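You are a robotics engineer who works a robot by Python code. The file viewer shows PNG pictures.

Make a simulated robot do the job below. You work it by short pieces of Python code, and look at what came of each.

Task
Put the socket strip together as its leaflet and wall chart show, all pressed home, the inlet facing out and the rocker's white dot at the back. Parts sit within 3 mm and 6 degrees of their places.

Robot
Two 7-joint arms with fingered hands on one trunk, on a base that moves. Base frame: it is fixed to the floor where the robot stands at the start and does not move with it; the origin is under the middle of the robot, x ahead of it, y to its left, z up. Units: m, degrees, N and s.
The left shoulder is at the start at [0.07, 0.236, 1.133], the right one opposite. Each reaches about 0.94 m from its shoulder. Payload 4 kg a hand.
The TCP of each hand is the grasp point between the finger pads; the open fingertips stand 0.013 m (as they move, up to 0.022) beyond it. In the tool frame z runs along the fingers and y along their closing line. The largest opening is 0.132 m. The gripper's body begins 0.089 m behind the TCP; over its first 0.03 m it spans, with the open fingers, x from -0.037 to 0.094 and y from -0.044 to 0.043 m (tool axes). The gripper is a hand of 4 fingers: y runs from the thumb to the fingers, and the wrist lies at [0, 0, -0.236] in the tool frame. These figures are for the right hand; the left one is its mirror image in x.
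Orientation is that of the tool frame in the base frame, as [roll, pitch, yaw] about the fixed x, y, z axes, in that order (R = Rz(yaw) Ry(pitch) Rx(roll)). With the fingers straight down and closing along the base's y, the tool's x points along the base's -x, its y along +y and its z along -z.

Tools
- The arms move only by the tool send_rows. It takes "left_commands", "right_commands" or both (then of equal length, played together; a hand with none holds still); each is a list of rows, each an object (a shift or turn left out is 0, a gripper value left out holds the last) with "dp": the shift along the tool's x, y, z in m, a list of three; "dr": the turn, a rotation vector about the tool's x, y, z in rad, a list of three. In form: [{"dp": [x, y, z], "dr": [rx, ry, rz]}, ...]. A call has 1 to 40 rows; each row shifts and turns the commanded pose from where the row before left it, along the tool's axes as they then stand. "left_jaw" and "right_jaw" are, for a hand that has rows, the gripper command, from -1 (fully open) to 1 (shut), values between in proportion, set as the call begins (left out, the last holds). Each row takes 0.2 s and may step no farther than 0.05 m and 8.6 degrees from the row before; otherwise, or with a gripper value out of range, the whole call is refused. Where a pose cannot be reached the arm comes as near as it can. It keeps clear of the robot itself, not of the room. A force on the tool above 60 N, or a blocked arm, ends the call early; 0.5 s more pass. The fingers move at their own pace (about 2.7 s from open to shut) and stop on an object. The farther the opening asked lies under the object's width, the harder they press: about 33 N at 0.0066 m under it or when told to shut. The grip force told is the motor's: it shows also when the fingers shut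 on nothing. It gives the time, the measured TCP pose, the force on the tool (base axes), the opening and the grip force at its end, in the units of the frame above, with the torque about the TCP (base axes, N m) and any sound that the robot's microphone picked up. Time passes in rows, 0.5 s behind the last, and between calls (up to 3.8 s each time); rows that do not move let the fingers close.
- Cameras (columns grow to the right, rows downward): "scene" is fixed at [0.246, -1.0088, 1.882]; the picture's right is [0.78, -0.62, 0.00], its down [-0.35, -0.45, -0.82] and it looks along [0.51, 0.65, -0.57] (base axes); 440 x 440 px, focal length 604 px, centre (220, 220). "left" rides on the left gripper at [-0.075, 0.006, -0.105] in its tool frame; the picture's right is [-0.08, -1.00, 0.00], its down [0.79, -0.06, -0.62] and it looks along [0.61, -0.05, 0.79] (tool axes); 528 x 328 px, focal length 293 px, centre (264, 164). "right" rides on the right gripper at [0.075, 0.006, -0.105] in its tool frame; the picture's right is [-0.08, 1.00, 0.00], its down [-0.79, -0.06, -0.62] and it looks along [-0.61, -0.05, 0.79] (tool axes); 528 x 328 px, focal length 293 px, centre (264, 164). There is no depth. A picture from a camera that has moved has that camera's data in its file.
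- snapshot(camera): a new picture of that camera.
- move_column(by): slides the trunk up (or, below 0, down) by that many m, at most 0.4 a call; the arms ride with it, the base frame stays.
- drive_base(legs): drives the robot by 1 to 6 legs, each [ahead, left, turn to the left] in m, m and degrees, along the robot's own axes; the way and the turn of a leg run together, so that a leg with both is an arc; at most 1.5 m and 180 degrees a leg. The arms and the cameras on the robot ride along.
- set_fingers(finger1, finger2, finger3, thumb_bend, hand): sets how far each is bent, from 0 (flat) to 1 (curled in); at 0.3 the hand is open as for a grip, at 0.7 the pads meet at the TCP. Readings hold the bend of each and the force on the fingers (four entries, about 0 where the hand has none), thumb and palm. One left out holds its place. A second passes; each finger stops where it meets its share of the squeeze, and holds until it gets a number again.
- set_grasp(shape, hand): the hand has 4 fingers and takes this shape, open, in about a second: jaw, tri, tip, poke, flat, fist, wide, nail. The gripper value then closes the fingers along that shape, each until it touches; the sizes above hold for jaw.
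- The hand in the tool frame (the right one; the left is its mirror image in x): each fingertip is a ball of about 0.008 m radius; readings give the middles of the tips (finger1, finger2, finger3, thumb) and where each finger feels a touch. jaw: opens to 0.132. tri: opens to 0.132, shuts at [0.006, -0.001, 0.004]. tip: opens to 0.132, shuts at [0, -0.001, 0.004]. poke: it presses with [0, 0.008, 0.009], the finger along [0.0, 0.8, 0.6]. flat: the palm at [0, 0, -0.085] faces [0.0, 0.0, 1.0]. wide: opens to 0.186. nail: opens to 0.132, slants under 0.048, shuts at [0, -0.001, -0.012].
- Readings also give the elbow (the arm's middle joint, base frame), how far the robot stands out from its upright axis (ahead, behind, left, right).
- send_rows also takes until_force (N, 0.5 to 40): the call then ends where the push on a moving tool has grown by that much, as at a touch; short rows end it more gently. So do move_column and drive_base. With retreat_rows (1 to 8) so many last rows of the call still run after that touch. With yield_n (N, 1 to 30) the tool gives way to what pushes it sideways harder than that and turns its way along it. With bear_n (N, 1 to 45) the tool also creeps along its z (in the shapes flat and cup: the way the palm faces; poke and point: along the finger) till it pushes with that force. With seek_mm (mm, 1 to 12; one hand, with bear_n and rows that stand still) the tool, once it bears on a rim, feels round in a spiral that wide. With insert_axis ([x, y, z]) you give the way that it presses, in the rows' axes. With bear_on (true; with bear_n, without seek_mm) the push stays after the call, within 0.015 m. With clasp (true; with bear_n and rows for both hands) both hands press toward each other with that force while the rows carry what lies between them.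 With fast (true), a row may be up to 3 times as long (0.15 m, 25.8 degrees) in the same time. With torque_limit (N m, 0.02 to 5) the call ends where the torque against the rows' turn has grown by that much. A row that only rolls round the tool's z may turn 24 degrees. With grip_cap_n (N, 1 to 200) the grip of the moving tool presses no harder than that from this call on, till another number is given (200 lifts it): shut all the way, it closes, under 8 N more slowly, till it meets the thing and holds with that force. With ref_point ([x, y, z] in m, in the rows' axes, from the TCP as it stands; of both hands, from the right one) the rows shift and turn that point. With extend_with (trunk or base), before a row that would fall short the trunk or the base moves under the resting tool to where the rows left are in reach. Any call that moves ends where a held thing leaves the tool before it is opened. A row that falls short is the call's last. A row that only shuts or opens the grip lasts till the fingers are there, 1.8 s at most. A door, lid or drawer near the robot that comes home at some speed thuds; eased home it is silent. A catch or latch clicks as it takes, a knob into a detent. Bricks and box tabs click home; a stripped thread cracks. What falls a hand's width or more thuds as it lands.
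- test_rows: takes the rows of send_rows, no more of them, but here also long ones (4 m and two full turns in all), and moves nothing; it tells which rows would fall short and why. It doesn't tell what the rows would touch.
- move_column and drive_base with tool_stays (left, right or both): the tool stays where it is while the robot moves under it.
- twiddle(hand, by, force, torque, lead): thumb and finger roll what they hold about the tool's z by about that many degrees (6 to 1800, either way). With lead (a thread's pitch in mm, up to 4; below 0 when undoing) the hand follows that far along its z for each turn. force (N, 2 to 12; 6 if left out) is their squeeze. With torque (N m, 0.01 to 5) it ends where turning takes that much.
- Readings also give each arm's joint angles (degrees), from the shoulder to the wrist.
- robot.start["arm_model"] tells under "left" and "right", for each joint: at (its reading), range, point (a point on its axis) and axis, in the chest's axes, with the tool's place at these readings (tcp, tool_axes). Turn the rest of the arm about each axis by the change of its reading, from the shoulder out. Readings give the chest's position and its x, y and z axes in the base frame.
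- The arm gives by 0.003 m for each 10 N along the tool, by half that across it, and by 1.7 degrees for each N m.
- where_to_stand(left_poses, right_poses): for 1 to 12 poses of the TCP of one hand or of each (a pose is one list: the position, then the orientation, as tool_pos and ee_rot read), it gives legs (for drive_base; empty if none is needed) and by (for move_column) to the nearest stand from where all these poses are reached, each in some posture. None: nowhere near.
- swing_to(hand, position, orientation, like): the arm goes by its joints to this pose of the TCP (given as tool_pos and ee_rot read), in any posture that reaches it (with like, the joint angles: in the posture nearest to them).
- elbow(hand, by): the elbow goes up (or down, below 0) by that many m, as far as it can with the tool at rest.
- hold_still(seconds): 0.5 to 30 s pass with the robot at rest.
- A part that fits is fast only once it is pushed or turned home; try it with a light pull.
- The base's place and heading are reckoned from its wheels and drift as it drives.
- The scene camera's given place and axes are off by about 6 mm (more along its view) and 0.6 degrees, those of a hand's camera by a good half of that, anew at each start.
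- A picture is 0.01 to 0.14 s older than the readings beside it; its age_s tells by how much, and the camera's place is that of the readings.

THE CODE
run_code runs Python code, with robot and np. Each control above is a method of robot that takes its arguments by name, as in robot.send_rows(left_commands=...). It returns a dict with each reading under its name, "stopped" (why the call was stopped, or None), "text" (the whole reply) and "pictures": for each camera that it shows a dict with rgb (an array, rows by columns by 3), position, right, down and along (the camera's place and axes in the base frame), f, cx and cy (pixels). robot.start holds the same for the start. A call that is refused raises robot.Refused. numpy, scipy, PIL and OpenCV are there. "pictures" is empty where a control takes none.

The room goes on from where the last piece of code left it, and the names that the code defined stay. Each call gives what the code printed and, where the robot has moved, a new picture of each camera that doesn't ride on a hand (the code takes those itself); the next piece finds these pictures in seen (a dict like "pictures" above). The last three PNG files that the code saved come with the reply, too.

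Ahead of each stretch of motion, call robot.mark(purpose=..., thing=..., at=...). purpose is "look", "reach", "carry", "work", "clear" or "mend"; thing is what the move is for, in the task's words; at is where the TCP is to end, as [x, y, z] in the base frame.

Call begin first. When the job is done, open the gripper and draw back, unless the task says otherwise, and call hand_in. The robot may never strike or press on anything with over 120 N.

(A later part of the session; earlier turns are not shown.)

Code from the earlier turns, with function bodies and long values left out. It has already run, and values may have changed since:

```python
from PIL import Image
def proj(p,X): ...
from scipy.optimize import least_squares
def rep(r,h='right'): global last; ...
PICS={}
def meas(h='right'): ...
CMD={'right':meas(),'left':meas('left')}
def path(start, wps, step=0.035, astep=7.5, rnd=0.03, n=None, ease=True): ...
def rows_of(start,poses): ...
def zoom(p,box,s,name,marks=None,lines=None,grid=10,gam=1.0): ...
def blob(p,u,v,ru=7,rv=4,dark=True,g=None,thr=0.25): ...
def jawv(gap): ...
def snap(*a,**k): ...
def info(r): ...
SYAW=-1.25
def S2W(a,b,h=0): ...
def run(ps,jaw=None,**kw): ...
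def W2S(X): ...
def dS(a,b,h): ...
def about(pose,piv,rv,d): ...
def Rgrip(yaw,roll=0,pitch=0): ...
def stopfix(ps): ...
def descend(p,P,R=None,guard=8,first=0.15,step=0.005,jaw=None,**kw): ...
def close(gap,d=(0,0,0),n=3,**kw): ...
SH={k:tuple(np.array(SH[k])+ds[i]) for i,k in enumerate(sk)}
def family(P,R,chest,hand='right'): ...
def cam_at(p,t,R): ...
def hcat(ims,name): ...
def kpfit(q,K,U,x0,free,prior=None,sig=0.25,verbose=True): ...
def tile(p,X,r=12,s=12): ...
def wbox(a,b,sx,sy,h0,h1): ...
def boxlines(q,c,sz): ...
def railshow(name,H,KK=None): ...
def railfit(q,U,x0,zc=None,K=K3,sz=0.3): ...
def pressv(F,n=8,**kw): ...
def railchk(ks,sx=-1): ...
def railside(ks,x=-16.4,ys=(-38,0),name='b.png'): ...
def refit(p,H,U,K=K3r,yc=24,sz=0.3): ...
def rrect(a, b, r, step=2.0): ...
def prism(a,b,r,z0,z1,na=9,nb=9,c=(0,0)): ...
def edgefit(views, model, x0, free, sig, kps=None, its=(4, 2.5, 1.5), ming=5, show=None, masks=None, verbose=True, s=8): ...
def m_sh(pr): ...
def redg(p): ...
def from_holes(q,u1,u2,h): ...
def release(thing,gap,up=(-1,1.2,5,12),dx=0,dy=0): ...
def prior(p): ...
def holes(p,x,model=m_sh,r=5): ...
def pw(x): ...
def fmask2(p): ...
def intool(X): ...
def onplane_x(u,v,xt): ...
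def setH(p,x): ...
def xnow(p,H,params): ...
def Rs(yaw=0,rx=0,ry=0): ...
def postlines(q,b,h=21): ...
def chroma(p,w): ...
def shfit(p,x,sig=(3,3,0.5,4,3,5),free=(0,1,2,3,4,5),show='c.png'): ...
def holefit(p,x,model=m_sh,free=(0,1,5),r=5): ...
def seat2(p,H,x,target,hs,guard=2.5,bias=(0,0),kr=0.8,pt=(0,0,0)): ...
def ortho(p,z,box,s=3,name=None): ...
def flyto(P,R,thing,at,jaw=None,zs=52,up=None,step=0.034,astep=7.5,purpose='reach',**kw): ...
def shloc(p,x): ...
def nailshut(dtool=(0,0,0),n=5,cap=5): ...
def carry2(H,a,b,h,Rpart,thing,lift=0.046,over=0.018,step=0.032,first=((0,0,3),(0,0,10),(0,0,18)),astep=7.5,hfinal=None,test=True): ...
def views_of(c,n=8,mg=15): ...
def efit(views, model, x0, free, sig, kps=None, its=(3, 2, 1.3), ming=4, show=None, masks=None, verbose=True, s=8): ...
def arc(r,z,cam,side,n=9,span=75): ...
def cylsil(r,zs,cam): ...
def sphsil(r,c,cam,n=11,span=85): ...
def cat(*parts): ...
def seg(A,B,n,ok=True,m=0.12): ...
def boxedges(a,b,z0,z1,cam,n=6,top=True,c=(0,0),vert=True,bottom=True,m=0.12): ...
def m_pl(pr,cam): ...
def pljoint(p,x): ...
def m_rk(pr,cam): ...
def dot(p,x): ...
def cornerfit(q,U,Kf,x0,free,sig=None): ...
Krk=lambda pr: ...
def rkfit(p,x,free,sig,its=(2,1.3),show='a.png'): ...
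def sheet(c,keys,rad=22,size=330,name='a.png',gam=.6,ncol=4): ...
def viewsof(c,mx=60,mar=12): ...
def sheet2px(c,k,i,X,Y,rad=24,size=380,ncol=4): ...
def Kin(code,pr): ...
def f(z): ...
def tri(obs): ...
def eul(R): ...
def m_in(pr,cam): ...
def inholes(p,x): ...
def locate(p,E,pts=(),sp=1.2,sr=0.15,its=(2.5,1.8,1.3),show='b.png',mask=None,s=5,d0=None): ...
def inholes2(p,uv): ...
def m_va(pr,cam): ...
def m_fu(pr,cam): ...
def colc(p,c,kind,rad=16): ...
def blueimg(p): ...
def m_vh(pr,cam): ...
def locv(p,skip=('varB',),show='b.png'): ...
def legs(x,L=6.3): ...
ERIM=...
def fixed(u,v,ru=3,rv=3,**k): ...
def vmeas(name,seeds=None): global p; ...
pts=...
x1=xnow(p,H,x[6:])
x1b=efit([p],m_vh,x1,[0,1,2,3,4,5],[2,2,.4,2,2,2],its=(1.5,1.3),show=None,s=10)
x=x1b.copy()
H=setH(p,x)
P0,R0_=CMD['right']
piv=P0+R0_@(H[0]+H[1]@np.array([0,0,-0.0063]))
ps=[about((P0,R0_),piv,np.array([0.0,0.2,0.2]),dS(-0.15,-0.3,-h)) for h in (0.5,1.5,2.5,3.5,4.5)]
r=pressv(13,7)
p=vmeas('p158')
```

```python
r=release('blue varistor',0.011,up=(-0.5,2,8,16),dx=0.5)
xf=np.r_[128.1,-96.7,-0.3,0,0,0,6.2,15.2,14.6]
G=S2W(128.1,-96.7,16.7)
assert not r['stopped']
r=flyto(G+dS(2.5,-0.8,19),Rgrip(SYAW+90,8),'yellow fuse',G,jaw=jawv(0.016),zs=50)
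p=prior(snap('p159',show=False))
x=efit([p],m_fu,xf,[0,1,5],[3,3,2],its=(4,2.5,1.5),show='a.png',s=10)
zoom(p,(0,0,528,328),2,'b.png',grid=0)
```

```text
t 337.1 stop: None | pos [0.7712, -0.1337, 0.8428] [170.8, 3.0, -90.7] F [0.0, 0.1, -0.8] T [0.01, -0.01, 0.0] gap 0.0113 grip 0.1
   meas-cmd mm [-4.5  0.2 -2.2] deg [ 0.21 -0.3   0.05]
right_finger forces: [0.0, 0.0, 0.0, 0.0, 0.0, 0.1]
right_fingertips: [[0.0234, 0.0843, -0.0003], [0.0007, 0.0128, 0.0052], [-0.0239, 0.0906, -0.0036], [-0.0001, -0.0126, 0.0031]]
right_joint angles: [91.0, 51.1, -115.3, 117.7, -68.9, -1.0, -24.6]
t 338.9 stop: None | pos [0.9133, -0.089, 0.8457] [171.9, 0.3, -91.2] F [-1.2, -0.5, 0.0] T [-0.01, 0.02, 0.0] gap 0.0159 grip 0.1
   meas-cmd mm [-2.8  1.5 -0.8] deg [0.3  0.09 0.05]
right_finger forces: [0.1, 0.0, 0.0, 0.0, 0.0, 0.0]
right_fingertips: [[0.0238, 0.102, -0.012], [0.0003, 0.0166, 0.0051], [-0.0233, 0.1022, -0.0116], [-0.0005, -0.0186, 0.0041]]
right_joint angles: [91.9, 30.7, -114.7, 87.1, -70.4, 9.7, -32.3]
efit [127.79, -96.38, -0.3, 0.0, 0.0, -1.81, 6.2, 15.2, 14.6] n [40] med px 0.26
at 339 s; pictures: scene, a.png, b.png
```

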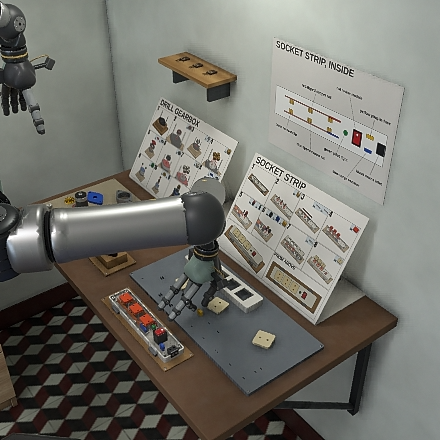

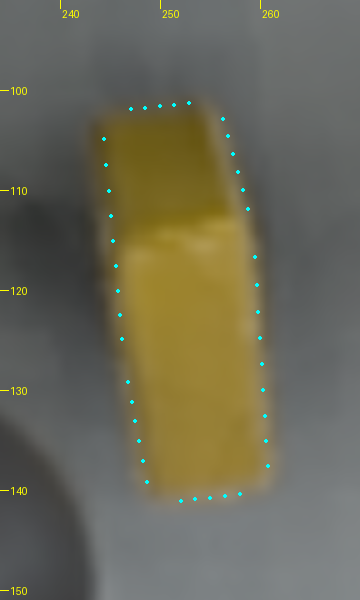

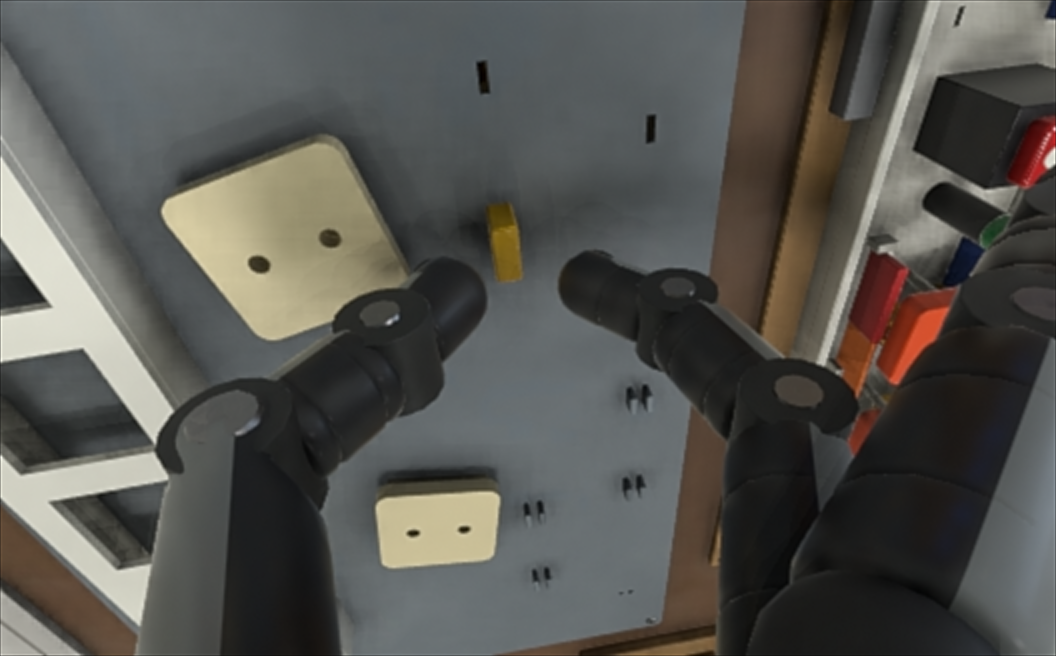

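```python
def yelimg(p):
    a=p['f32'];b=np.clip(((a[...,0]+a[...,1])/2-a[...,2])*2+40,0,255);q=dict(p);q['f32']=np.dstack([b]*3).astype(np.float32);return q
x=efit([yelimg(p)],m_fu,x,[0,1,5,6,7],[3,3,2,.5,.5],its=(2,1.5),show=None,s=10)
G=S2W(x[0]-0.3,x[1],16.6)
r=descend(p,G,Rgrip(SYAW+90+0.5*x[5],8),guard=5)
p=prior(snap('p160',show=False))
x2=efit([yelimg(p)],m_fu,x,[0,1,5],[3,3,2],its=(4,2.5,1.5),show=None,s=10)
x2=efit([yelimg(p)],m_fu,x2,[0,1,2,5],[3,3,1,2],its=(1.5,1.3),show='a.png',s=10)
x3=efit([p],m_fu,x2,[0,1,5,6,7],[3,3,2,.5,.5],its=(1.5,1.3),show='b.png',s=10)
print('TCP',W2S(p['T'][0]).round(1));Hh=setH(p,x2);print('part in tool',(Hh[0]*1000).round(1),eul(Hh[1]))
```

```text
efit [127.88, -96.34, -0.3, 0.0, 0.0, -0.62, 6.33, 14.8, 14.6] n [40] med px 0.09
t 340.3 stop: None | pos [0.9131, -0.0882, 0.8265] [172.2, 0.0, -91.7] F [0.7, -0.1, 0.7] T [-0.01, -0.01, 0.01] gap 0.0159 grip 0.1
   meas-cmd mm [-3.   2.6 -1. ] deg [ 0.3  -0.07 -0.  ]
right_finger forces: [0.0, 0.0, 0.0, 0.0, 0.7, 0.0]
right_fingertips: [[0.0238, 0.102, -0.012], [0.0003, 0.0166, 0.0051], [-0.0233, 0.1022, -0.0116], [0.0009, -0.017, 0.0034]]
right_touch: [-, -, -, [-0.0007, -0.0206, 0.0156]]
right_joint angles: [89.9, 30.1, -115.2, 86.0, -68.9, 8.1, -32.1]
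efit [127.77, -96.69, -0.3, 0.0, 0.0, -0.57, 6.33, 14.8, 14.6] n [40] med px 0.11
efit [127.75, -96.45, -0.68, 0.0, 0.0, -0.66, 6.33, 14.8, 14.6] n [40] med px 0.1
efit [127.55, -96.34, -0.68, 0.0, 0.0, -0.8, 6.19, 15.03, 14.6] n [40] med px 0.12
TCP [126.8 -95.4  16.2]
part in tool [ 1.  -3.2 16.6] [-180.     7.8  -89.7]
at 340 s; pictures: scene, a.png, b.png
```

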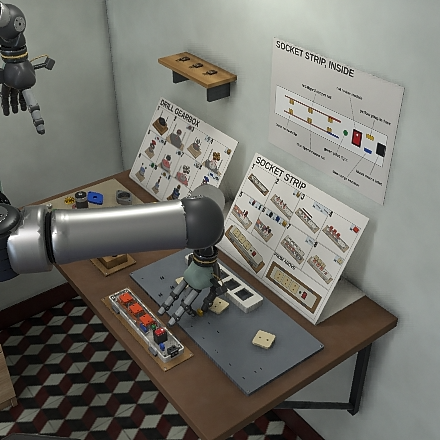

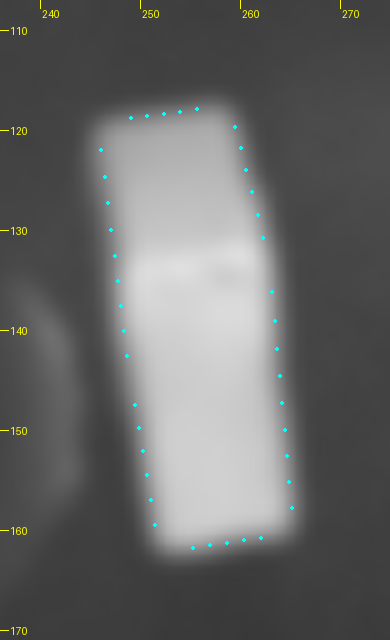

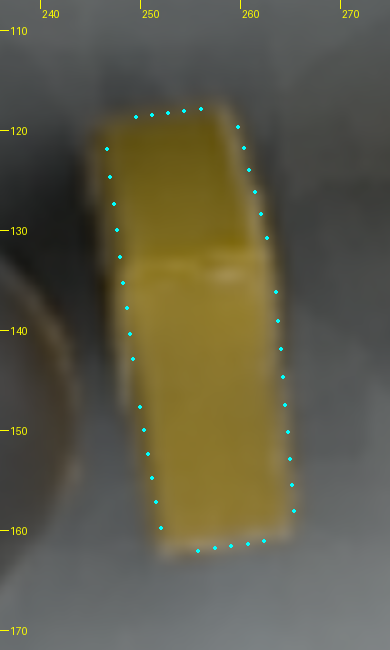

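```python
x=x2.copy();x[2]=-0.3;x[1]=-96.69
r=close(0.0,d=(0.8,-0.7,0.3),n=4,grip_cap_n=22)
p=prior(snap('p161',show=False))
def m_fh(pr,cam):
    a,b,h=pr[:3];E=[seg((-a/2,-b/2,0),(a/2,-b/2,0),7,True,.25),seg((-a/2,b/2,h),(a/2,b/2,h),7,True,.25)]
    for s in(-1,1):
        E.append(seg((s*a/2,-b/2,1),(s*a/2,-b/2,8),5,True,.05));E.append(seg((s*a/2,b/2-2.2,h),(s*a/2,b/2-1,h),2,True,0))
    return cat(*E)
x2=efit([yelimg(p)],m_fh,x,[0,1,5],[3,3,2],its=(3,2),show=None,s=10)
x2=efit([yelimg(p)],m_fh,x2,[0,1,2,3,4,5],[3,3,.4,2,3,2],its=(1.5,1.3),show='a.png',s=10)
x3=efit([p],m_fh,x2,[0,1,2,3,4,5],[3,3,.4,2,3,2],its=(1.5,1.3),show='b.png',s=10)
H=setH(p,x2);print('part in tool',(H[0]*1000).round(1),eul(H[1]))
```

```text
t 341.5 stop: None | pos [0.9137, -0.0891, 0.8273] [172.2, 0.0, -91.7] F [0.4, 0.0, -0.7] T [-0.03, -0.01, 0.01] gap 0.002 grip 21.9
   meas-cmd mm [-3.2  2.4 -0.5] deg [ 0.3  -0.07 -0.  ]
right_mean force: [0.18, -0.09, 0.34]
right_finger forces: [0.1, 17.2, 0.1, 0.1, 17.3, 0.0]
right_fingertips: [[0.023, 0.096, -0.0063], [0.0003, 0.0075, 0.0046], [-0.0233, 0.0984, -0.0091], [0.0002, -0.0098, 0.003]]
right_touch: [-, [-0.0001, 0.003, 0.0043], -, [-0.0001, -0.0036, 0.0041]]
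right_joint angles: [90.0, 30.2, -115.2, 85.8, -68.9, 8.2, -32.3]
[0.07, 0.7, 0.06, 0.69]
efit [126.81, -95.87, -0.3, 0.0, 0.0, -1.78, 6.33, 14.8, 14.6] n [28] med px 0.21
efit [126.75, -96.12, -0.08, -1.05, 0.46, -1.52, 6.33, 14.8, 14.6] n [28] med px 0.12
efit [126.52, -96.14, -0.21, 0.36, 1.02, -1.61, 6.33, 14.8, 14.6] n [28] med px 0.12
part in tool [-0.2 -1.5 16.6] [179.1   7.3 -88.9]
at 341 s; pictures: scene, a.png, b.png
```

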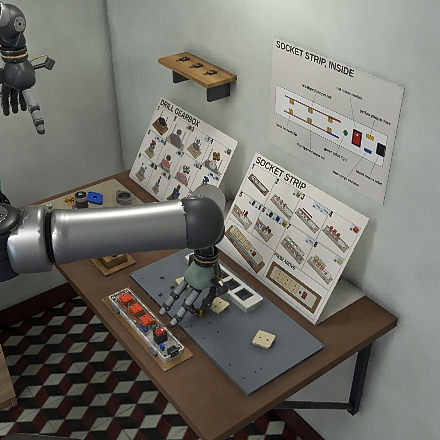

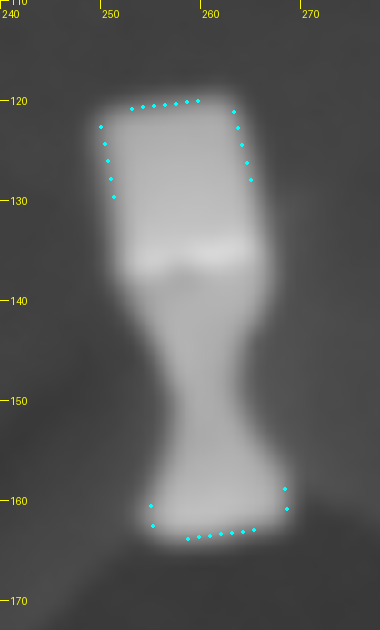

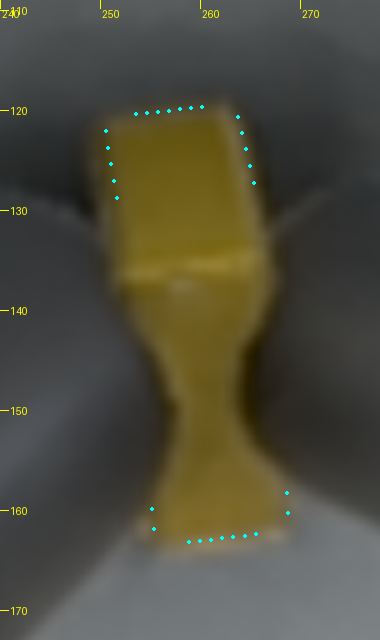

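```python
x=x2.copy();x[3]=-0.5;H=setH(p,x)
r=carry2(H,15.2,-141.7,12.5,Rs(0),'yellow fuse',lift=0.034,over=0.018,hfinal=3)
p=vmeas('p162')
zoom(p,(190,70,350,260),5,'b.png',gam=.8)
zoom(p,(235,100,325,180),10,'a.png',gam=.8,marks=[proj(p['q'],S2W(*SH[k],0)) for k in ('fuA','fuB','varA')])
```

```text
t 344.4 stop: None | pos [0.7955, -0.1297, 0.8394] [172.7, 0.8, -90.4] F [0.5, 0.0, 0.2] T [0.01, 0.02, 0.0] gap 0.0026 grip 22.4
   meas-cmd mm [-4.9  2.8 -0.6] deg [ 0.3  -0.   -0.25]
right_finger forces: [0.0, 20.4, 0.0, 0.0, 20.3, 0.0]
right_fingertips: [[0.0237, 0.0816, 0.0014], [0.0003, 0.0075, 0.0046], [-0.023, 0.0797, 0.0021], [0.0002, -0.0098, 0.003]]
right_touch: [-, [0.0003, 0.0038, 0.0039], -, [0.0001, -0.0042, 0.0041]]
right_joint angles: [91.1, 47.6, -115.5, 114.3, -69.1, -2.5, -24.4]
at 344 s; pictures: scene, b.png, a.png
```

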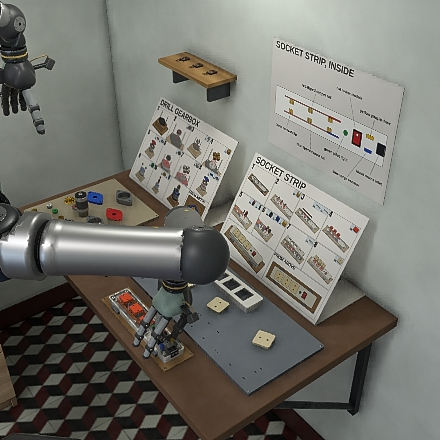

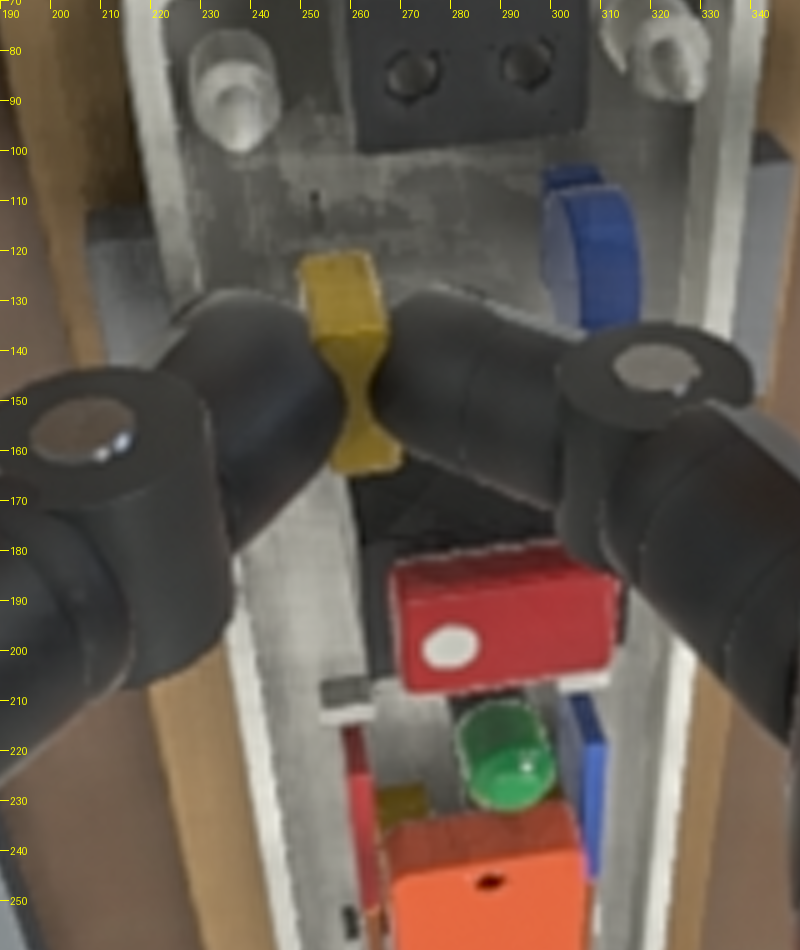

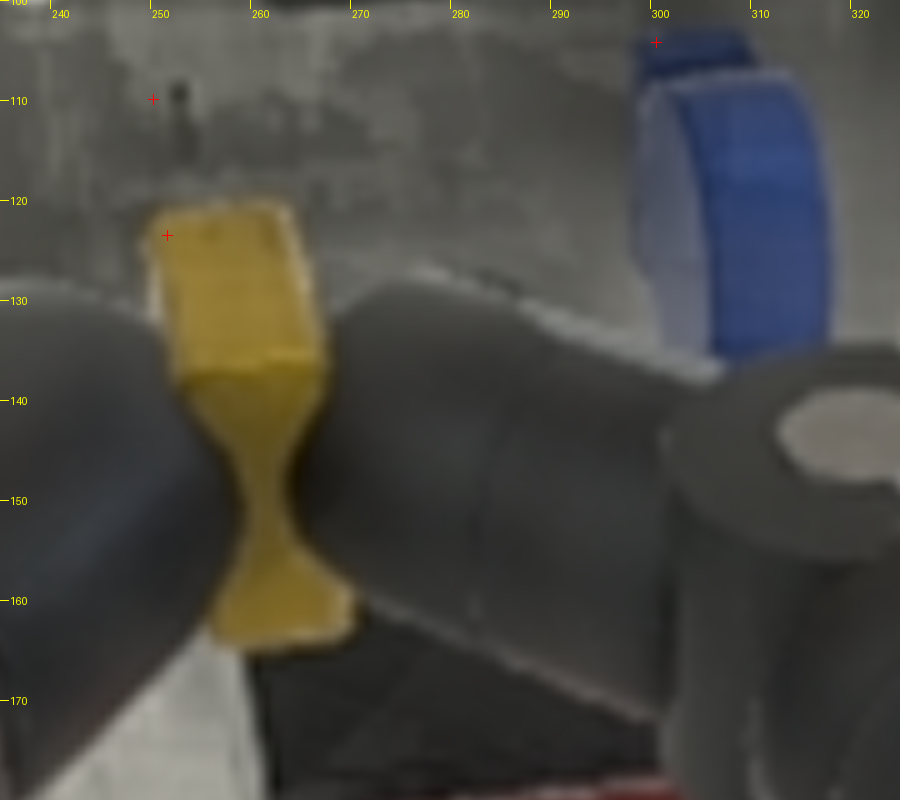

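```python
obs=[]
for k,uv in [('p156',(231.8,213.5)),('p155',(227.5,205.7)),('p143',(247,143)),('p142',(249.8,166.6))]:
    pp=PICS[k];obs.append((pp['q'],blob(pp,*uv,9,8,dark=False,g=pp['f32'][...,2],thr=0.45)))
s=least_squares(lambda z:np.concatenate([proj(q,S2W(*z))-u for q,u in obs]),[6,-114.2,32.3]);print(s.x.round(2),s.fun.round(1));DOT=tuple(s.x)
ERIM2=[seg((29,-110,8.2),(29,20,8.2),12,m=0),seg((26,-110,7.85),(26,20,7.85),12,m=0),seg((-25.95,-85,7.65),(-25.95,20,7.65),10,m=0),seg((-29,-85,7.9),(-29,20,7.9),10,m=0),seg((-29,-168,7.9),(-29,-142,7.9),6,m=0),seg((-25.95,-170,7.65),(-25.95,-142,7.65),6,m=0),seg((29,-168,8.2),(29,-148,8.2),5,m=0),seg((26,-170,7.85),(26,-148,7.85),5,m=0),seg((-22,-176,-7.1),(22,-176,-7.1),10)]
pts=[((*SH['fuA'],0),lambda a,b:np.array([253.2,112.1])),(DOT,fixed(280,199.3,9,7,dark=False,g=p['f32'][...,2],thr=0.45))]
locate(p,ERIM2,pts,show='b.png')
print([(f(0,0).round(1),proj(p['q'],S2W(*a)).round(1)) for a,f in pts])
x1=xnow(p,H,x[6:]);print(x1.round(2))
x1=efit([yelimg(p)],m_fh,x1,[0,1,2,3,4,5],[2,2,.4,2,2,2],its=(2,1.3),show='a.png',s=10)
print(legs(x1,5).round(2))
```

```text
[   5.93 -114.22   33.39] [ 0.1  0.1 -0.2 -0.2 -0.  -0.1  0.1  0.1]
efit [10.36, -137.4, 29.68, 0.33, 0.05, -0.15] n [75] med px 0.19
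TCP [  13.42 -140.44   28.02] corr [ 1.5  -1.55 -0.83]
[(array([253.2, 112.1]), array([253.8, 113.3])), (array([280.1, 199.5]), array([280.2, 200.5]))]
[  12.77 -140.13   11.33    0.02   -0.08   -0.09    6.33   14.8    14.6 ]
efit [12.62, -140.74, 12.83, -0.73, -0.85, 1.29, 6.33, 14.8, 14.6] n [28] med px 0.12
[[  12.78 -144.8     7.89]
 [  12.6  -136.8     7.78]]
at 344 s; pictures: b.png, a.png
```

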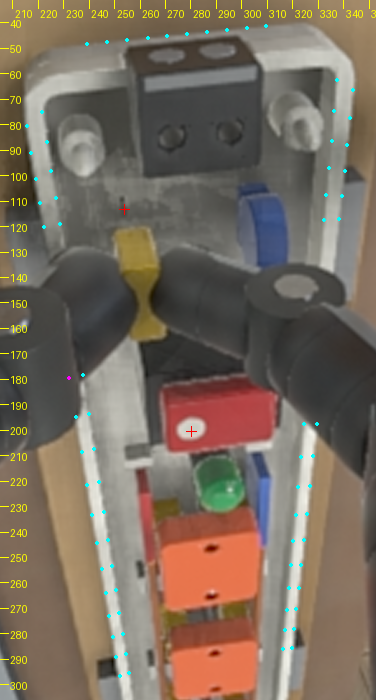

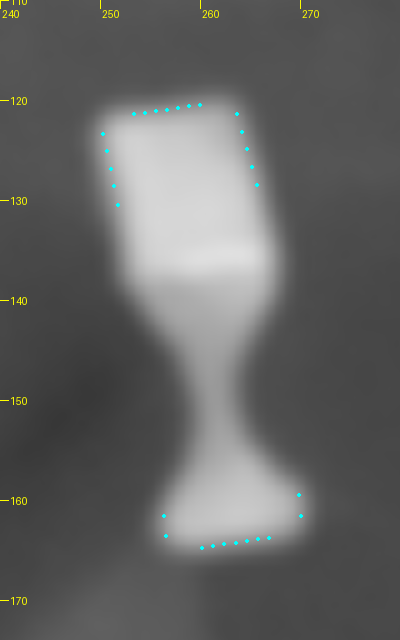

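```python
ERIM2=ERIM2[:-1]
locate(p,ERIM2,pts,show=None)
print([(f(0,0).round(1),proj(p['q'],S2W(*a)).round(1)) for a,f in pts])
x1=xnow(p,H,x[6:]);print(x1.round(2))
x1=efit([yelimg(p)],m_fh,x1,[0,1,3,4,5,6,7],[2,2,2,2,2,.5,.5],its=(2,1.3),show=None,s=10)
print(legs(x1,5).round(2))
x1b=efit([p],m_fh,x1,[0,1,3,4,5,6,7],[2,2,2,2,2,.5,.5],its=(1.5,1.3),show='a.png',s=10)
print(legs(x1b,5).round(2))
```

```text
efit [10.36, -138.18, 29.82, 0.31, 0.04, -0.14] n [64] med px 0.17
TCP [  13.42 -139.66   27.86] corr [ 1.52 -0.77 -0.98]
[(array([253.2, 112.1]), array([253.7, 112. ])), (array([280.1, 199.5]), array([280.2, 199.6]))]
[  12.78 -139.35   11.18    0.03   -0.07   -0.09    6.33   14.8    14.6 ]
efit [12.55, -138.87, 11.18, -0.35, -1.06, 1.16, 6.59, 15.17, 14.6] n [28] med px 0.06
[[  12.72 -142.9     6.21]
 [  12.56 -134.9     6.16]]
efit [12.52, -138.97, 11.18, -0.81, -0.91, 1.03, 6.76, 15.63, 14.6] n [28] med px 0.11
[[  12.67 -143.04    6.24]
 [  12.53 -135.04    6.13]]
at 344 s; pictures: a.png
```

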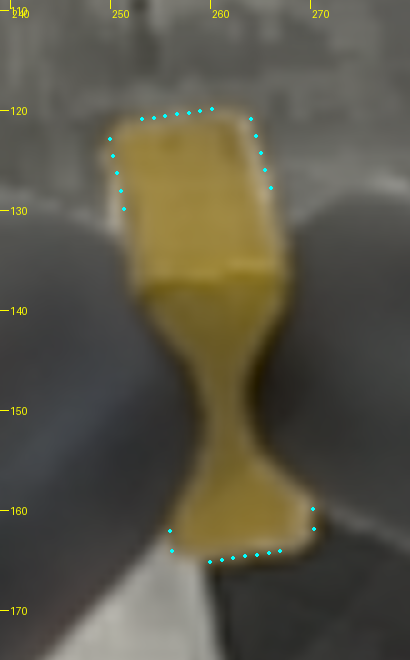

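```python
x=x1.copy();H=setH(p,x)
P0,R0_=CMD['right'];piv=P0+R0_@(H[0]+H[1]@np.array([0,0,-0.005]))
ps=[about((P0,R0_),piv,np.array([0.3,0.7,-0.8]),dS(0.3,-1.7,-h)) for h in (0.8,2.2,3.4,3.8,3.8)]
r=run(ps);info(r)
p=vmeas('p163')
zoom(p,(235,100,325,215),8,'a.png',gam=.8,marks=[proj(p['q'],S2W(*a)) for a,f in pts])
```

```text
t 345.5 stop: None | pos [0.798, -0.133, 0.8357] [172.4, 1.3, -90.8] F [-0.2, -0.3, -0.3] T [0.01, -0.01, 0.0] gap 0.0026 grip 22.8
   meas-cmd mm [-2.9  1.3 -0.5] deg [ 0.48 -0.41  0.15]
right_finger forces: [0.1, 20.4, 0.1, 0.0, 20.4, 0.1]
right_fingertips: [[0.0237, 0.0816, 0.0014], [0.0003, 0.0075, 0.0046], [-0.023, 0.0797, 0.0021], [0.0002, -0.0098, 0.003]]
right_touch: [-, [0.0003, 0.0027, 0.0037], -, [-0.0004, -0.0042, 0.0035]]
right_joint angles: [90.7, 47.9, -115.5, 113.4, -68.8, -2.0, -25.1]
at 346 s; pictures: scene, a.png
```

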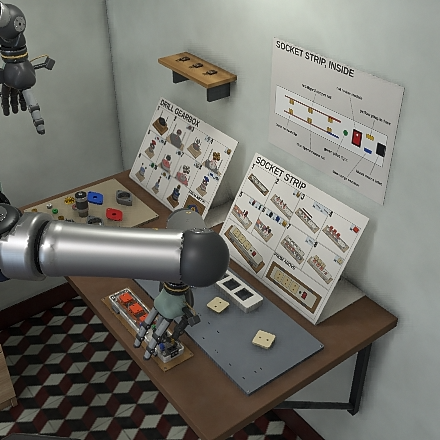

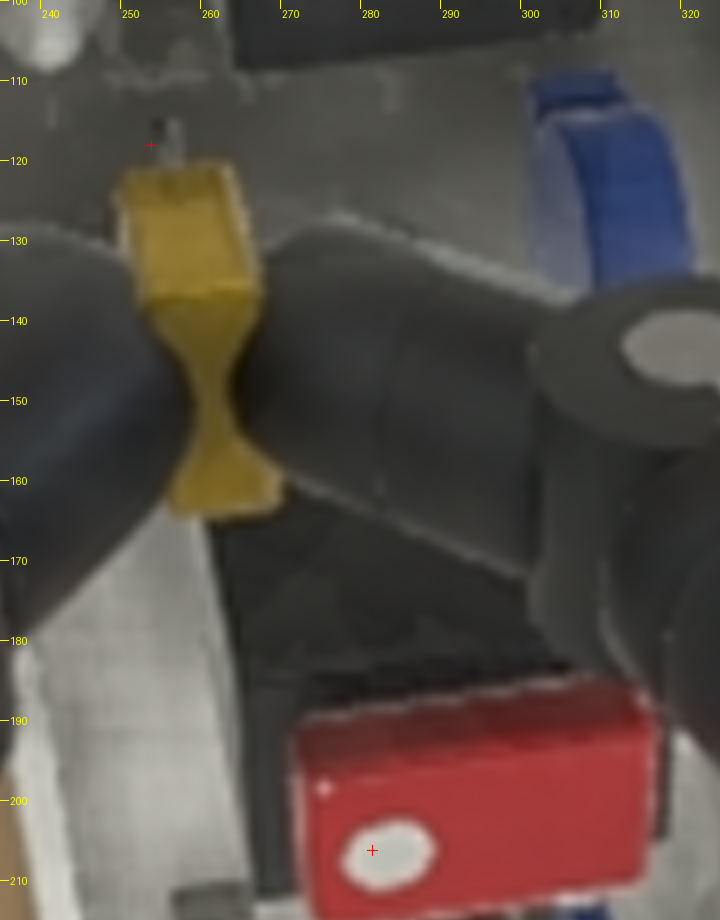

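```python
pts=[(DOT,fixed(283.5,206.8,9,7,dark=False,g=p['f32'][...,2],thr=0.45))]
locate(p,ERIM2,pts,show=None)
x1=xnow(p,H,x[6:]);print(x1.round(2))
x1=efit([yelimg(p)],m_fh,x1,[0,1,3,4,5],[2,2,2,2,2],its=(2,1.3),show=None,s=10)
P_,R_=pw(x1)
mk=[proj(p['q'],S2W(13.1,-147.6,0)),proj(p['q'],P_+R_@np.array([0,-6,-6.3])/1000)];print(mk,legs(x1,6.3).round(2))
im=zoom(p,(246,110,268,128),40,None,gam=1,marks=mk,grid=2);a=np.array(im).astype(float);a=np.clip((a-35)*3,0,255);Image.fromarray(a.astype(np.uint8)).save('a.png')
print(p['f32'][112:123,251:261].mean(-1).round())
```

```text
efit [12.41, -141.97, 25.64, 0.11, 0.03, -0.03] n [65] med px 0.11
TCP [  14.26 -141.88   24.5 ] corr [ 0.93  0.02 -0.57]
[  13.29 -140.9     7.83    0.3    -0.7     0.66    6.59   15.17   14.6 ]
efit [13.27, -140.85, 7.83, 0.7, -0.55, 0.68, 6.59, 15.17, 14.6] n [28] med px 0.1
[array([255.5931, 114.6353]), array([255.4522, 117.593 ])] [[  13.38 -144.77    1.48]
 [  13.28 -136.77    1.58]]
[[44. 44. 45. 45. 45. 46. 46. 46. 47. 47.]
 [44. 44. 44. 45. 45. 44. 44. 45. 45. 46.]
 [44. 45. 45. 43. 44. 51. 48. 45. 46. 46.]
 [45. 45. 43. 30. 40. 70. 60. 47. 46. 46.]
 [46. 46. 44. 36. 43. 69. 63. 48. 47. 47.]
 [46. 46. 45. 42. 47. 62. 63. 49. 47. 48.]
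 [46. 47. 46. 51. 62. 62. 66. 50. 45. 47.]
 [47. 46. 45. 52. 66. 67. 67. 50. 47. 50.]
 [49. 47. 48. 56. 65. 74. 74. 59. 59. 66.]
 [62. 58. 60. 64. 59. 63. 64. 61. 59. 62.]
 [65. 60. 61. 60. 53. 55. 61. 60. 59. 59.]]
at 346 s; pictures: a.png
```

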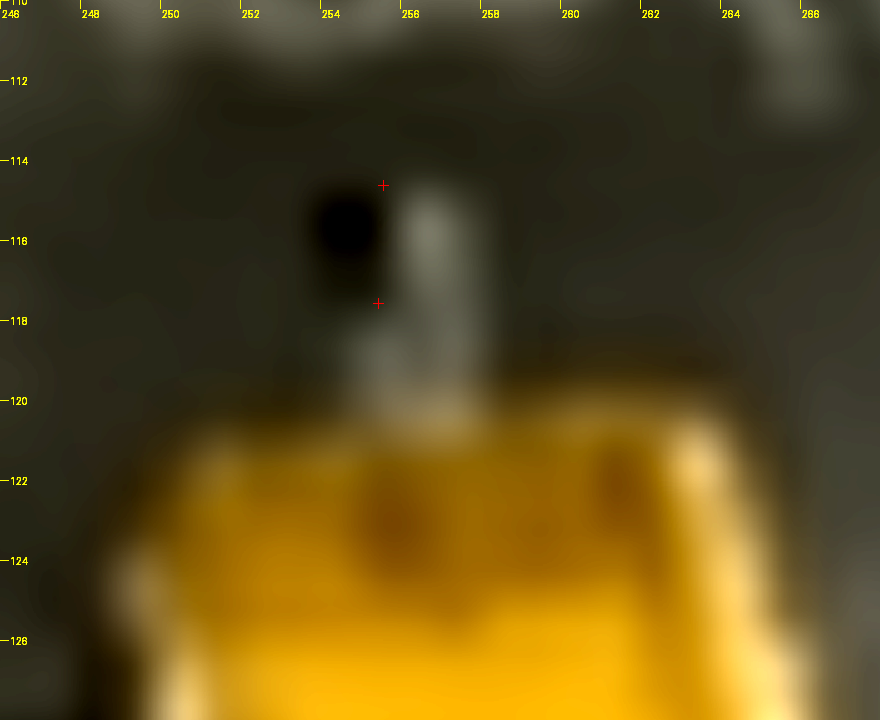

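```python
x=x1.copy();H=setH(p,x)
P0,R0_=CMD['right'];piv=P0+R0_@(H[0]+H[1]@np.array([0,0,-0.006]))
ps=[about((P0,R0_),piv,np.array([-0.2,0.2,-0.3]),dS(-0.05,-0.6,-h)) for h in (0.3,1.2,2.2,3.2,4.2)]
r=run(ps,until_force=3);info(r)
if r['stopped']: stopfix(ps)
p=vmeas('p164')
u,v=proj(p['q'],S2W(*DOT));pts=[(DOT,fixed(u+2,v+1,10,8,dark=False,g=p['f32'][...,2],thr=0.45))]
locate(p,ERIM2,pts,show=None)
x1=xnow(p,H,x[6:]);print(x1.round(2))
x1=efit([yelimg(p)],m_fh,x1,[0,1,3,4,5],[2,2,2,2,2],its=(2,1.3),show=None,s=10)
P_,R_=pw(x1)
mk=[proj(p['q'],S2W(13.1,-147.6,0)),proj(p['q'],P_+R_@np.array([0,-6,-6.3])/1000)];print(mk,legs(x1,6.3).round(2))
im=zoom(p,(246,110,268,128),30,None,gam=1,marks=mk,grid=2);a=np.array(im).astype(float);a=np.clip((a-30)*3,0,255);Image.fromarray(a.astype(np.uint8)).save('a.png')
```

```text
t 347.1 stop: stopped in row 5 (right hand): the force on the tool changed by as much as was asked; the commanded pose now lies on the row's line, as far along as the tool got | pos [0.798, -0.1336, 0.8328] [171.9, 0.8, -91.5] F [0.1, -0.2, 0.1] T [0.02, 0.05, 0.0] gap 0.0026 grip 21.8
   meas-cmd mm [-2.9  1.2  0.8] deg [ 0.19 -0.1  -0.24]
right_finger forces: [0.0, 21.7, 0.0, 0.1, 21.5, 0.0]
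right_fingertips: [[0.0237, 0.0816, 0.0014], [0.0003, 0.0075, 0.0046], [-0.023, 0.0797, 0.0021], [0.0002, -0.0098, 0.003]]
right_touch: [-, [-0.0006, 0.003, 0.0036], -, [0.0005, -0.0031, 0.0037]]
right_joint angles: [90.4, 47.5, -115.6, 112.8, -69.0, -1.8, -24.8]
stopped in row 5 (right hand): the force on the tool changed by as much as was asked; the commanded pose now lies on the row's line, as far along as the tool got
efit [12.42, -144.32, 23.47, 0.11, 0.03, -0.11] n [66] med px 0.1
TCP [  14.45 -142.66   22.18] corr [ 1.03  0.81 -0.64]
[  13.33 -141.74    5.51    0.28   -0.1     0.17    6.59   15.17   14.6 ]
efit [13.18, -141.46, 5.51, 1.0, -0.06, 0.11, 6.59, 15.17, 14.6] n [28] med px 0.12
[array([256.1876, 118.5092]), array([255.8364, 118.1152])] [[  13.19 -145.34   -0.85]
 [  13.18 -137.35   -0.71]]
at 347 s; pictures: scene, a.png
```

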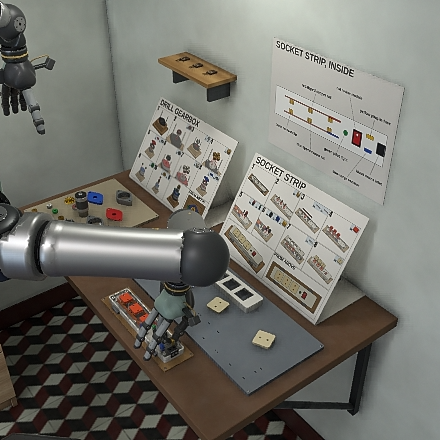

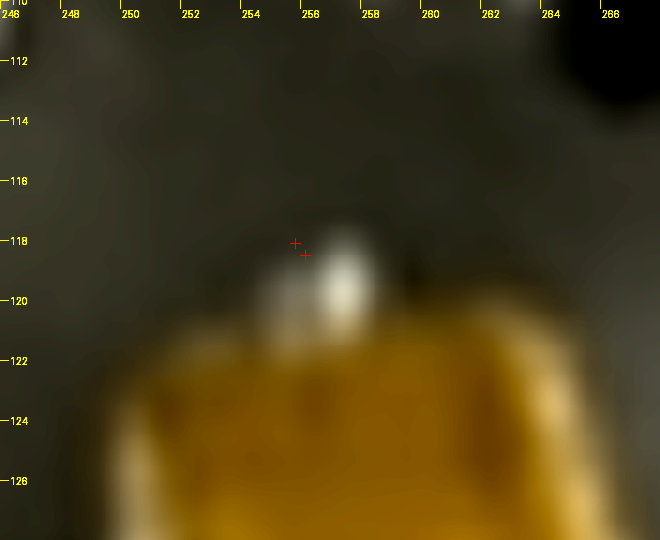

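```python
x=x1.copy();H=setH(p,x)
P0,R0_=CMD['right']
robot.mark(purpose='work',thing='yellow fuse',at=[float(v) for v in meas()[0]-[0,0,0.003]])
ps=[(P0+dS(0,-0.1,-h),R0_) for h in (1.5,3,4.5,5.5,5.5)]
r=run(ps);info(r)
def fmeas(name):
    global p,x1
    p=vmeas(name)
    u,v=proj(p['q'],S2W(*DOT));pts=[(DOT,fixed(u+2,v+1,10,8,dark=False,g=p['f32'][...,2],thr=0.45))]
    locate(p,ERIM2,pts,show=None)
    x1=xnow(p,H,x[6:]);print(x1.round(2))
    x1=efit([yelimg(p)],m_fh,x1,[0,1,2,3,4,5],[2,.3,2,2,2,2],its=(2,1.3),show='a.png',s=10)
fmeas('p165')
```

```text
t 348.2 stop: None | pos [0.798, -0.133, 0.8318] [172.0, 0.8, -91.5] F [-1.9, 0.0, 11.4] T [0.01, -0.03, -0.01] gap 0.0033 grip 21.9
   meas-cmd mm [-2.9  1.9  4.5] deg [ 0.18 -0.2  -0.24]
right_finger forces: [0.0, 24.6, 0.0, 0.1, 30.3, 0.0]
right_fingertips: [[0.0228, 0.081, 0.0033], [0.0003, 0.0095, 0.0055], [-0.023, 0.0796, 0.0027], [0.0003, -0.0082, 0.0024]]
right_touch: [-, [-0.0001, 0.0049, 0.0044], -, [0.0003, -0.0047, 0.0047]]
right_joint angles: [90.1, 47.4, -115.5, 112.5, -68.8, -2.0, -25.0]
efit [13.23, -143.45, 21.55, 0.08, 0.11, -0.22] n [65] med px 0.12
TCP [  14.63 -142.5    20.62] corr [ 0.71  0.46 -0.47]
[  13.42 -141.31    3.94    0.97   -0.25    0.1     6.59   15.17   14.6 ]
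efit [12.82, -141.31, 4.5, 0.22, 0.21, 0.33, 6.59, 15.17, 14.6] n [28] med px 0.07
at 348 s; pictures: scene, a.png
```

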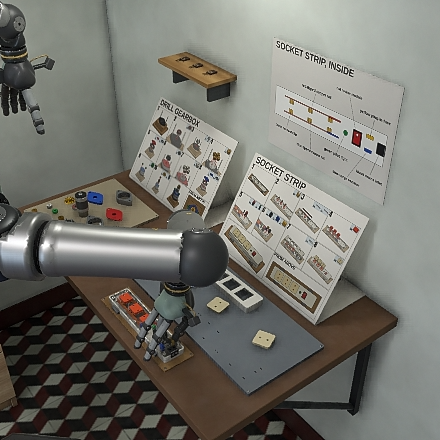

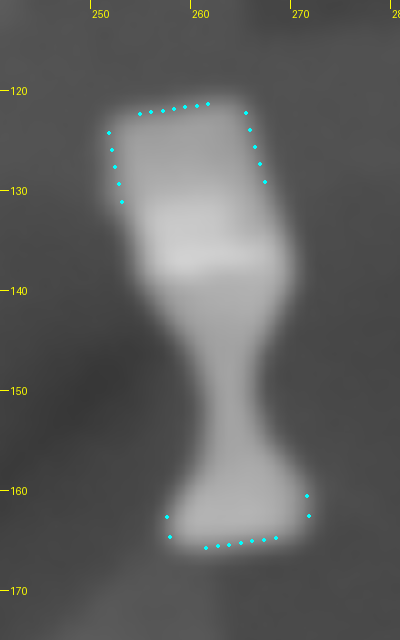

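```python
x=x1.copy()
P0,R0_=CMD['right'];Pu=np.array([P0[0],P0[1],meas()[0][2]])
robot.mark(purpose='work',thing='yellow fuse',at=[float(v) for v in Pu+dS(0,0,11)])
ps=[(Pu+dS(0,0,h),R0_) for h in (1.2,3.5,7,10.5,12)]
r=run(ps,jaw=jawv(0.0085));info(r)
p=vmeas('p166')
u,v=proj(p['q'],S2W(*DOT));pts=[(DOT,fixed(u+2,v+1,10,8,dark=False,g=p['f32'][...,2],thr=0.45))]
locate(p,ERIM2,pts,show=None)
x1=efit([yelimg(p)],m_fh,x,[0,1,2,3,4,5],[2,.3,2,3,4,2],its=(3,2,1.3),show='a.png',s=10)
zoom(p,(215,85,325,190),8,'b.png',gam=.8)
```

```text
t 349.7 stop: None | pos [0.7966, -0.1324, 0.8433] [171.9, 0.8, -91.5] F [-0.1, -0.3, -0.2] T [0.04, 0.03, 0.01] gap 0.0091 grip 0.1
   meas-cmd mm [-4.3  2.5 -0.5] deg [ 0.19 -0.1  -0.24]
right_finger forces: [0.0, 0.1, 0.0, 0.1, 0.1, 0.0]
right_fingertips: [[0.0232, 0.0935, -0.005], [0.0, 0.0127, 0.0044], [-0.0232, 0.0926, -0.004], [0.0006, -0.0134, 0.0027]]
right_joint angles: [91.3, 48.0, -114.8, 113.9, -70.2, -1.1, -24.1]
efit [10.93, -142.41, 34.52, 0.09, 0.16, -0.16] n [66] med px 0.11
TCP [  13.91 -143.07   32.99] corr [ 1.49 -0.37 -0.76]
efit [12.74, -141.53, 5.73, 0.71, -1.0, 1.02, 6.59, 15.17, 14.6] n [28] med px 0.14
at 350 s; pictures: scene, a.png, b.png
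```

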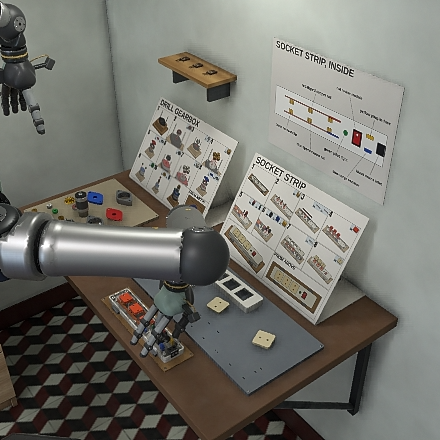

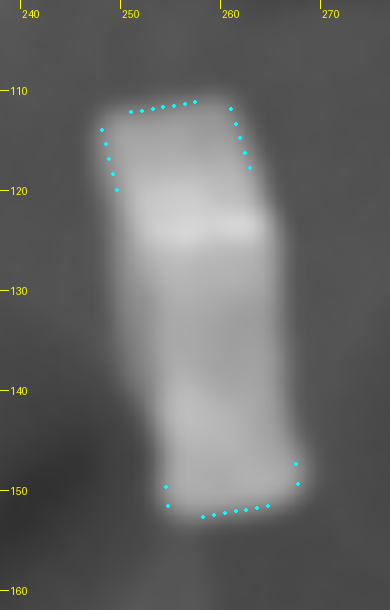

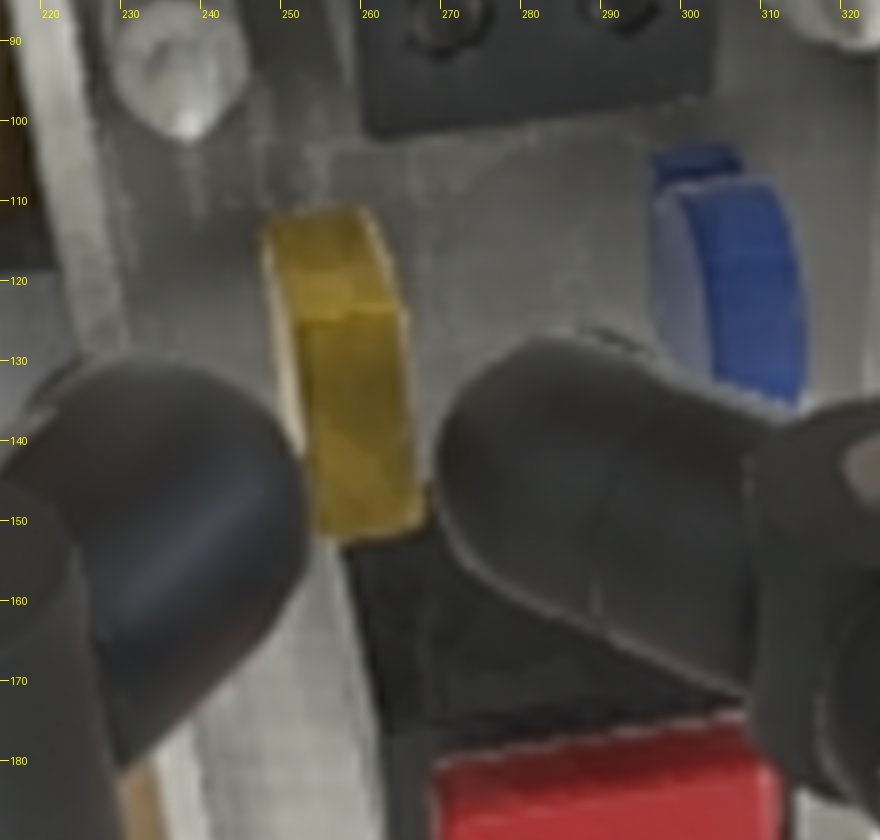

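```python
x=x1.copy()
P0,R0_=CMD['right']
robot.mark(purpose='work',thing='yellow fuse',at=[float(v) for v in S2W(14,-141.5,27.5)])
ps=[(P0+dS(0.2,0.7,h),R0_) for h in (2,2,2)]
r=run(ps,jaw=jawv(0.001),grip_cap_n=7);info(r)
r=pressv(15,9)
p=vmeas('p167')
zoom(p,(215,85,325,190),8,'b.png',gam=.8)
```

```text
t 350.8 stop: None | pos [0.7972, -0.1331, 0.8464] [172.0, 0.8, -91.3] F [0.5, 0.0, -0.1] T [0.0, -0.03, -0.01] gap 0.0001 grip 6.6
   meas-cmd mm [-3.9  1.2  0.6] deg [ 0.18 -0.2  -0.04]
right_mean force: [-0.04, -0.02, -0.35]
right_finger forces: [0.0, 0.0, 0.0, 0.1, 0.1, 0.1]
right_fingertips: [[0.0232, 0.0935, -0.005], [0.0003, 0.0049, 0.0047], [-0.0231, 0.0978, -0.0096], [0.0003, -0.0077, 0.003]]
right_joint angles: [91.5, 48.0, -114.6, 114.0, -70.4, -0.9, -23.9]
t 352.7 stop: None | pos [0.798, -0.1311, 0.8384] [171.9, 0.8, -91.3] F [-2.2, -1.0, 14.5] T [-0.02, 0.1, 0.0] gap 0.0001 grip 7.2
   meas-cmd mm [-3.1  3.2 -7.4] deg [ 0.19 -0.1  -0.04]
right_mean force: [-1.58, -0.21, 9.64]
right_finger forces: [0.0, 20.8, 0.1, 0.1, 0.1, 0.0]
right_fingertips: [[0.0229, 0.0784, 0.005], [0.0003, 0.0049, 0.0047], [-0.0224, 0.0774, 0.0039], [0.0006, -0.0066, 0.0026]]
right_touch: [-, [-0.0003, 0.0021, 0.0088], -, -]
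right_joint angles: [90.4, 47.4, -114.8, 112.7, -69.7, -1.3, -24.7]
heard: snap
at 353 s; pictures: scene, b.png
```

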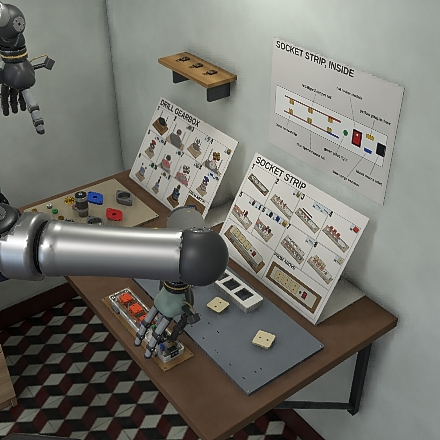

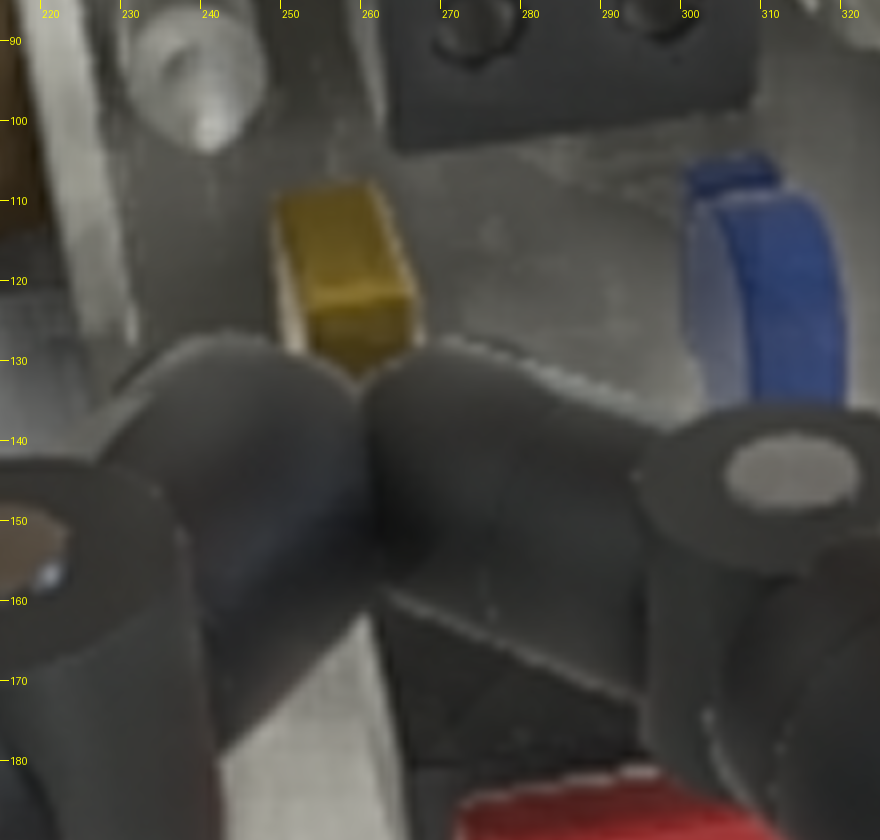

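```python
P0,R0_=CMD['right'];m=meas()[0]
G=S2W(250.4,-31,21.0);Rg=Rgrip(SYAW-90+1.2,0)
Pm=S2W(45,-128,64);Rm=Rgrip(SYAW+70,0)
robot.mark(purpose='clear',thing='yellow fuse',at=[float(v) for v in Pm])
P1=np.array([P0[0],P0[1],m[2]+0.004])
ps=[(P1,R0_)]+path((P1,R0_),[(P1+[0,0,0.022],R0_),(Pm,Rm)],step=0.03,rnd=0.015)
r=run(ps,jaw=jawv(0.05),grip_cap_n=200);info(r)
assert not r['stopped']
robot.mark(purpose='reach',thing='white cover',at=[float(v) for v in G])
r=rep(robot.set_grasp(shape='jaw',hand='right'));assert not r['stopped']
p=vmeas('p168');zoom(p,(0,0,528,328),2,'b.png',grid=0)
ps=path(CMD['right'],[(S2W(150,-78,64),Rgrip(SYAW-10)),(G+dS(3,0,30),Rg)],step=0.034,rnd=0.03,astep=8.0)
print(len(ps));print(robot.test_rows(right_commands=rows_of(CMD['right'],ps))['text'])
```

```text
t 354.5 stop: None | pos [0.8257, -0.1159, 0.8733] [179.9, 0.3, -111.1] F [0.7, -0.2, 0.5] T [0.02, 0.0, -0.01] gap 0.0498 grip 0.0
   meas-cmd mm [-4.1  3.2 -1.5] deg [ 0.32 -0.02  0.15]
right_finger forces: [0.0, 0.0, 0.0, 0.0, 0.0, 0.1]
right_fingertips: [[0.0226, 0.1012, -0.0111], [0.0001, 0.0333, 0.0055], [-0.0227, 0.1018, -0.0116], [0.0007, -0.0347, 0.0031]]
right_joint angles: [92.6, 47.6, -110.2, 117.7, -72.5, -6.8, 0.2]
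t 355.4 stop: None | pos [0.8256, -0.1161, 0.8731] [179.8, 0.3, -111.0] F [-0.1, 0.3, -1.1] T [0.05, -0.03, 0.04] gap 0.1313 grip 0.0
22
every row is in reach
right fingertips at the last pose, as now bent (base frame): [[1.11, -0.002, 0.854], [1.11, -0.025, 0.856], [1.112, -0.048, 0.857], [0.966, -0.025, 0.857]]
at 355 s; pictures: scene, b.png
```

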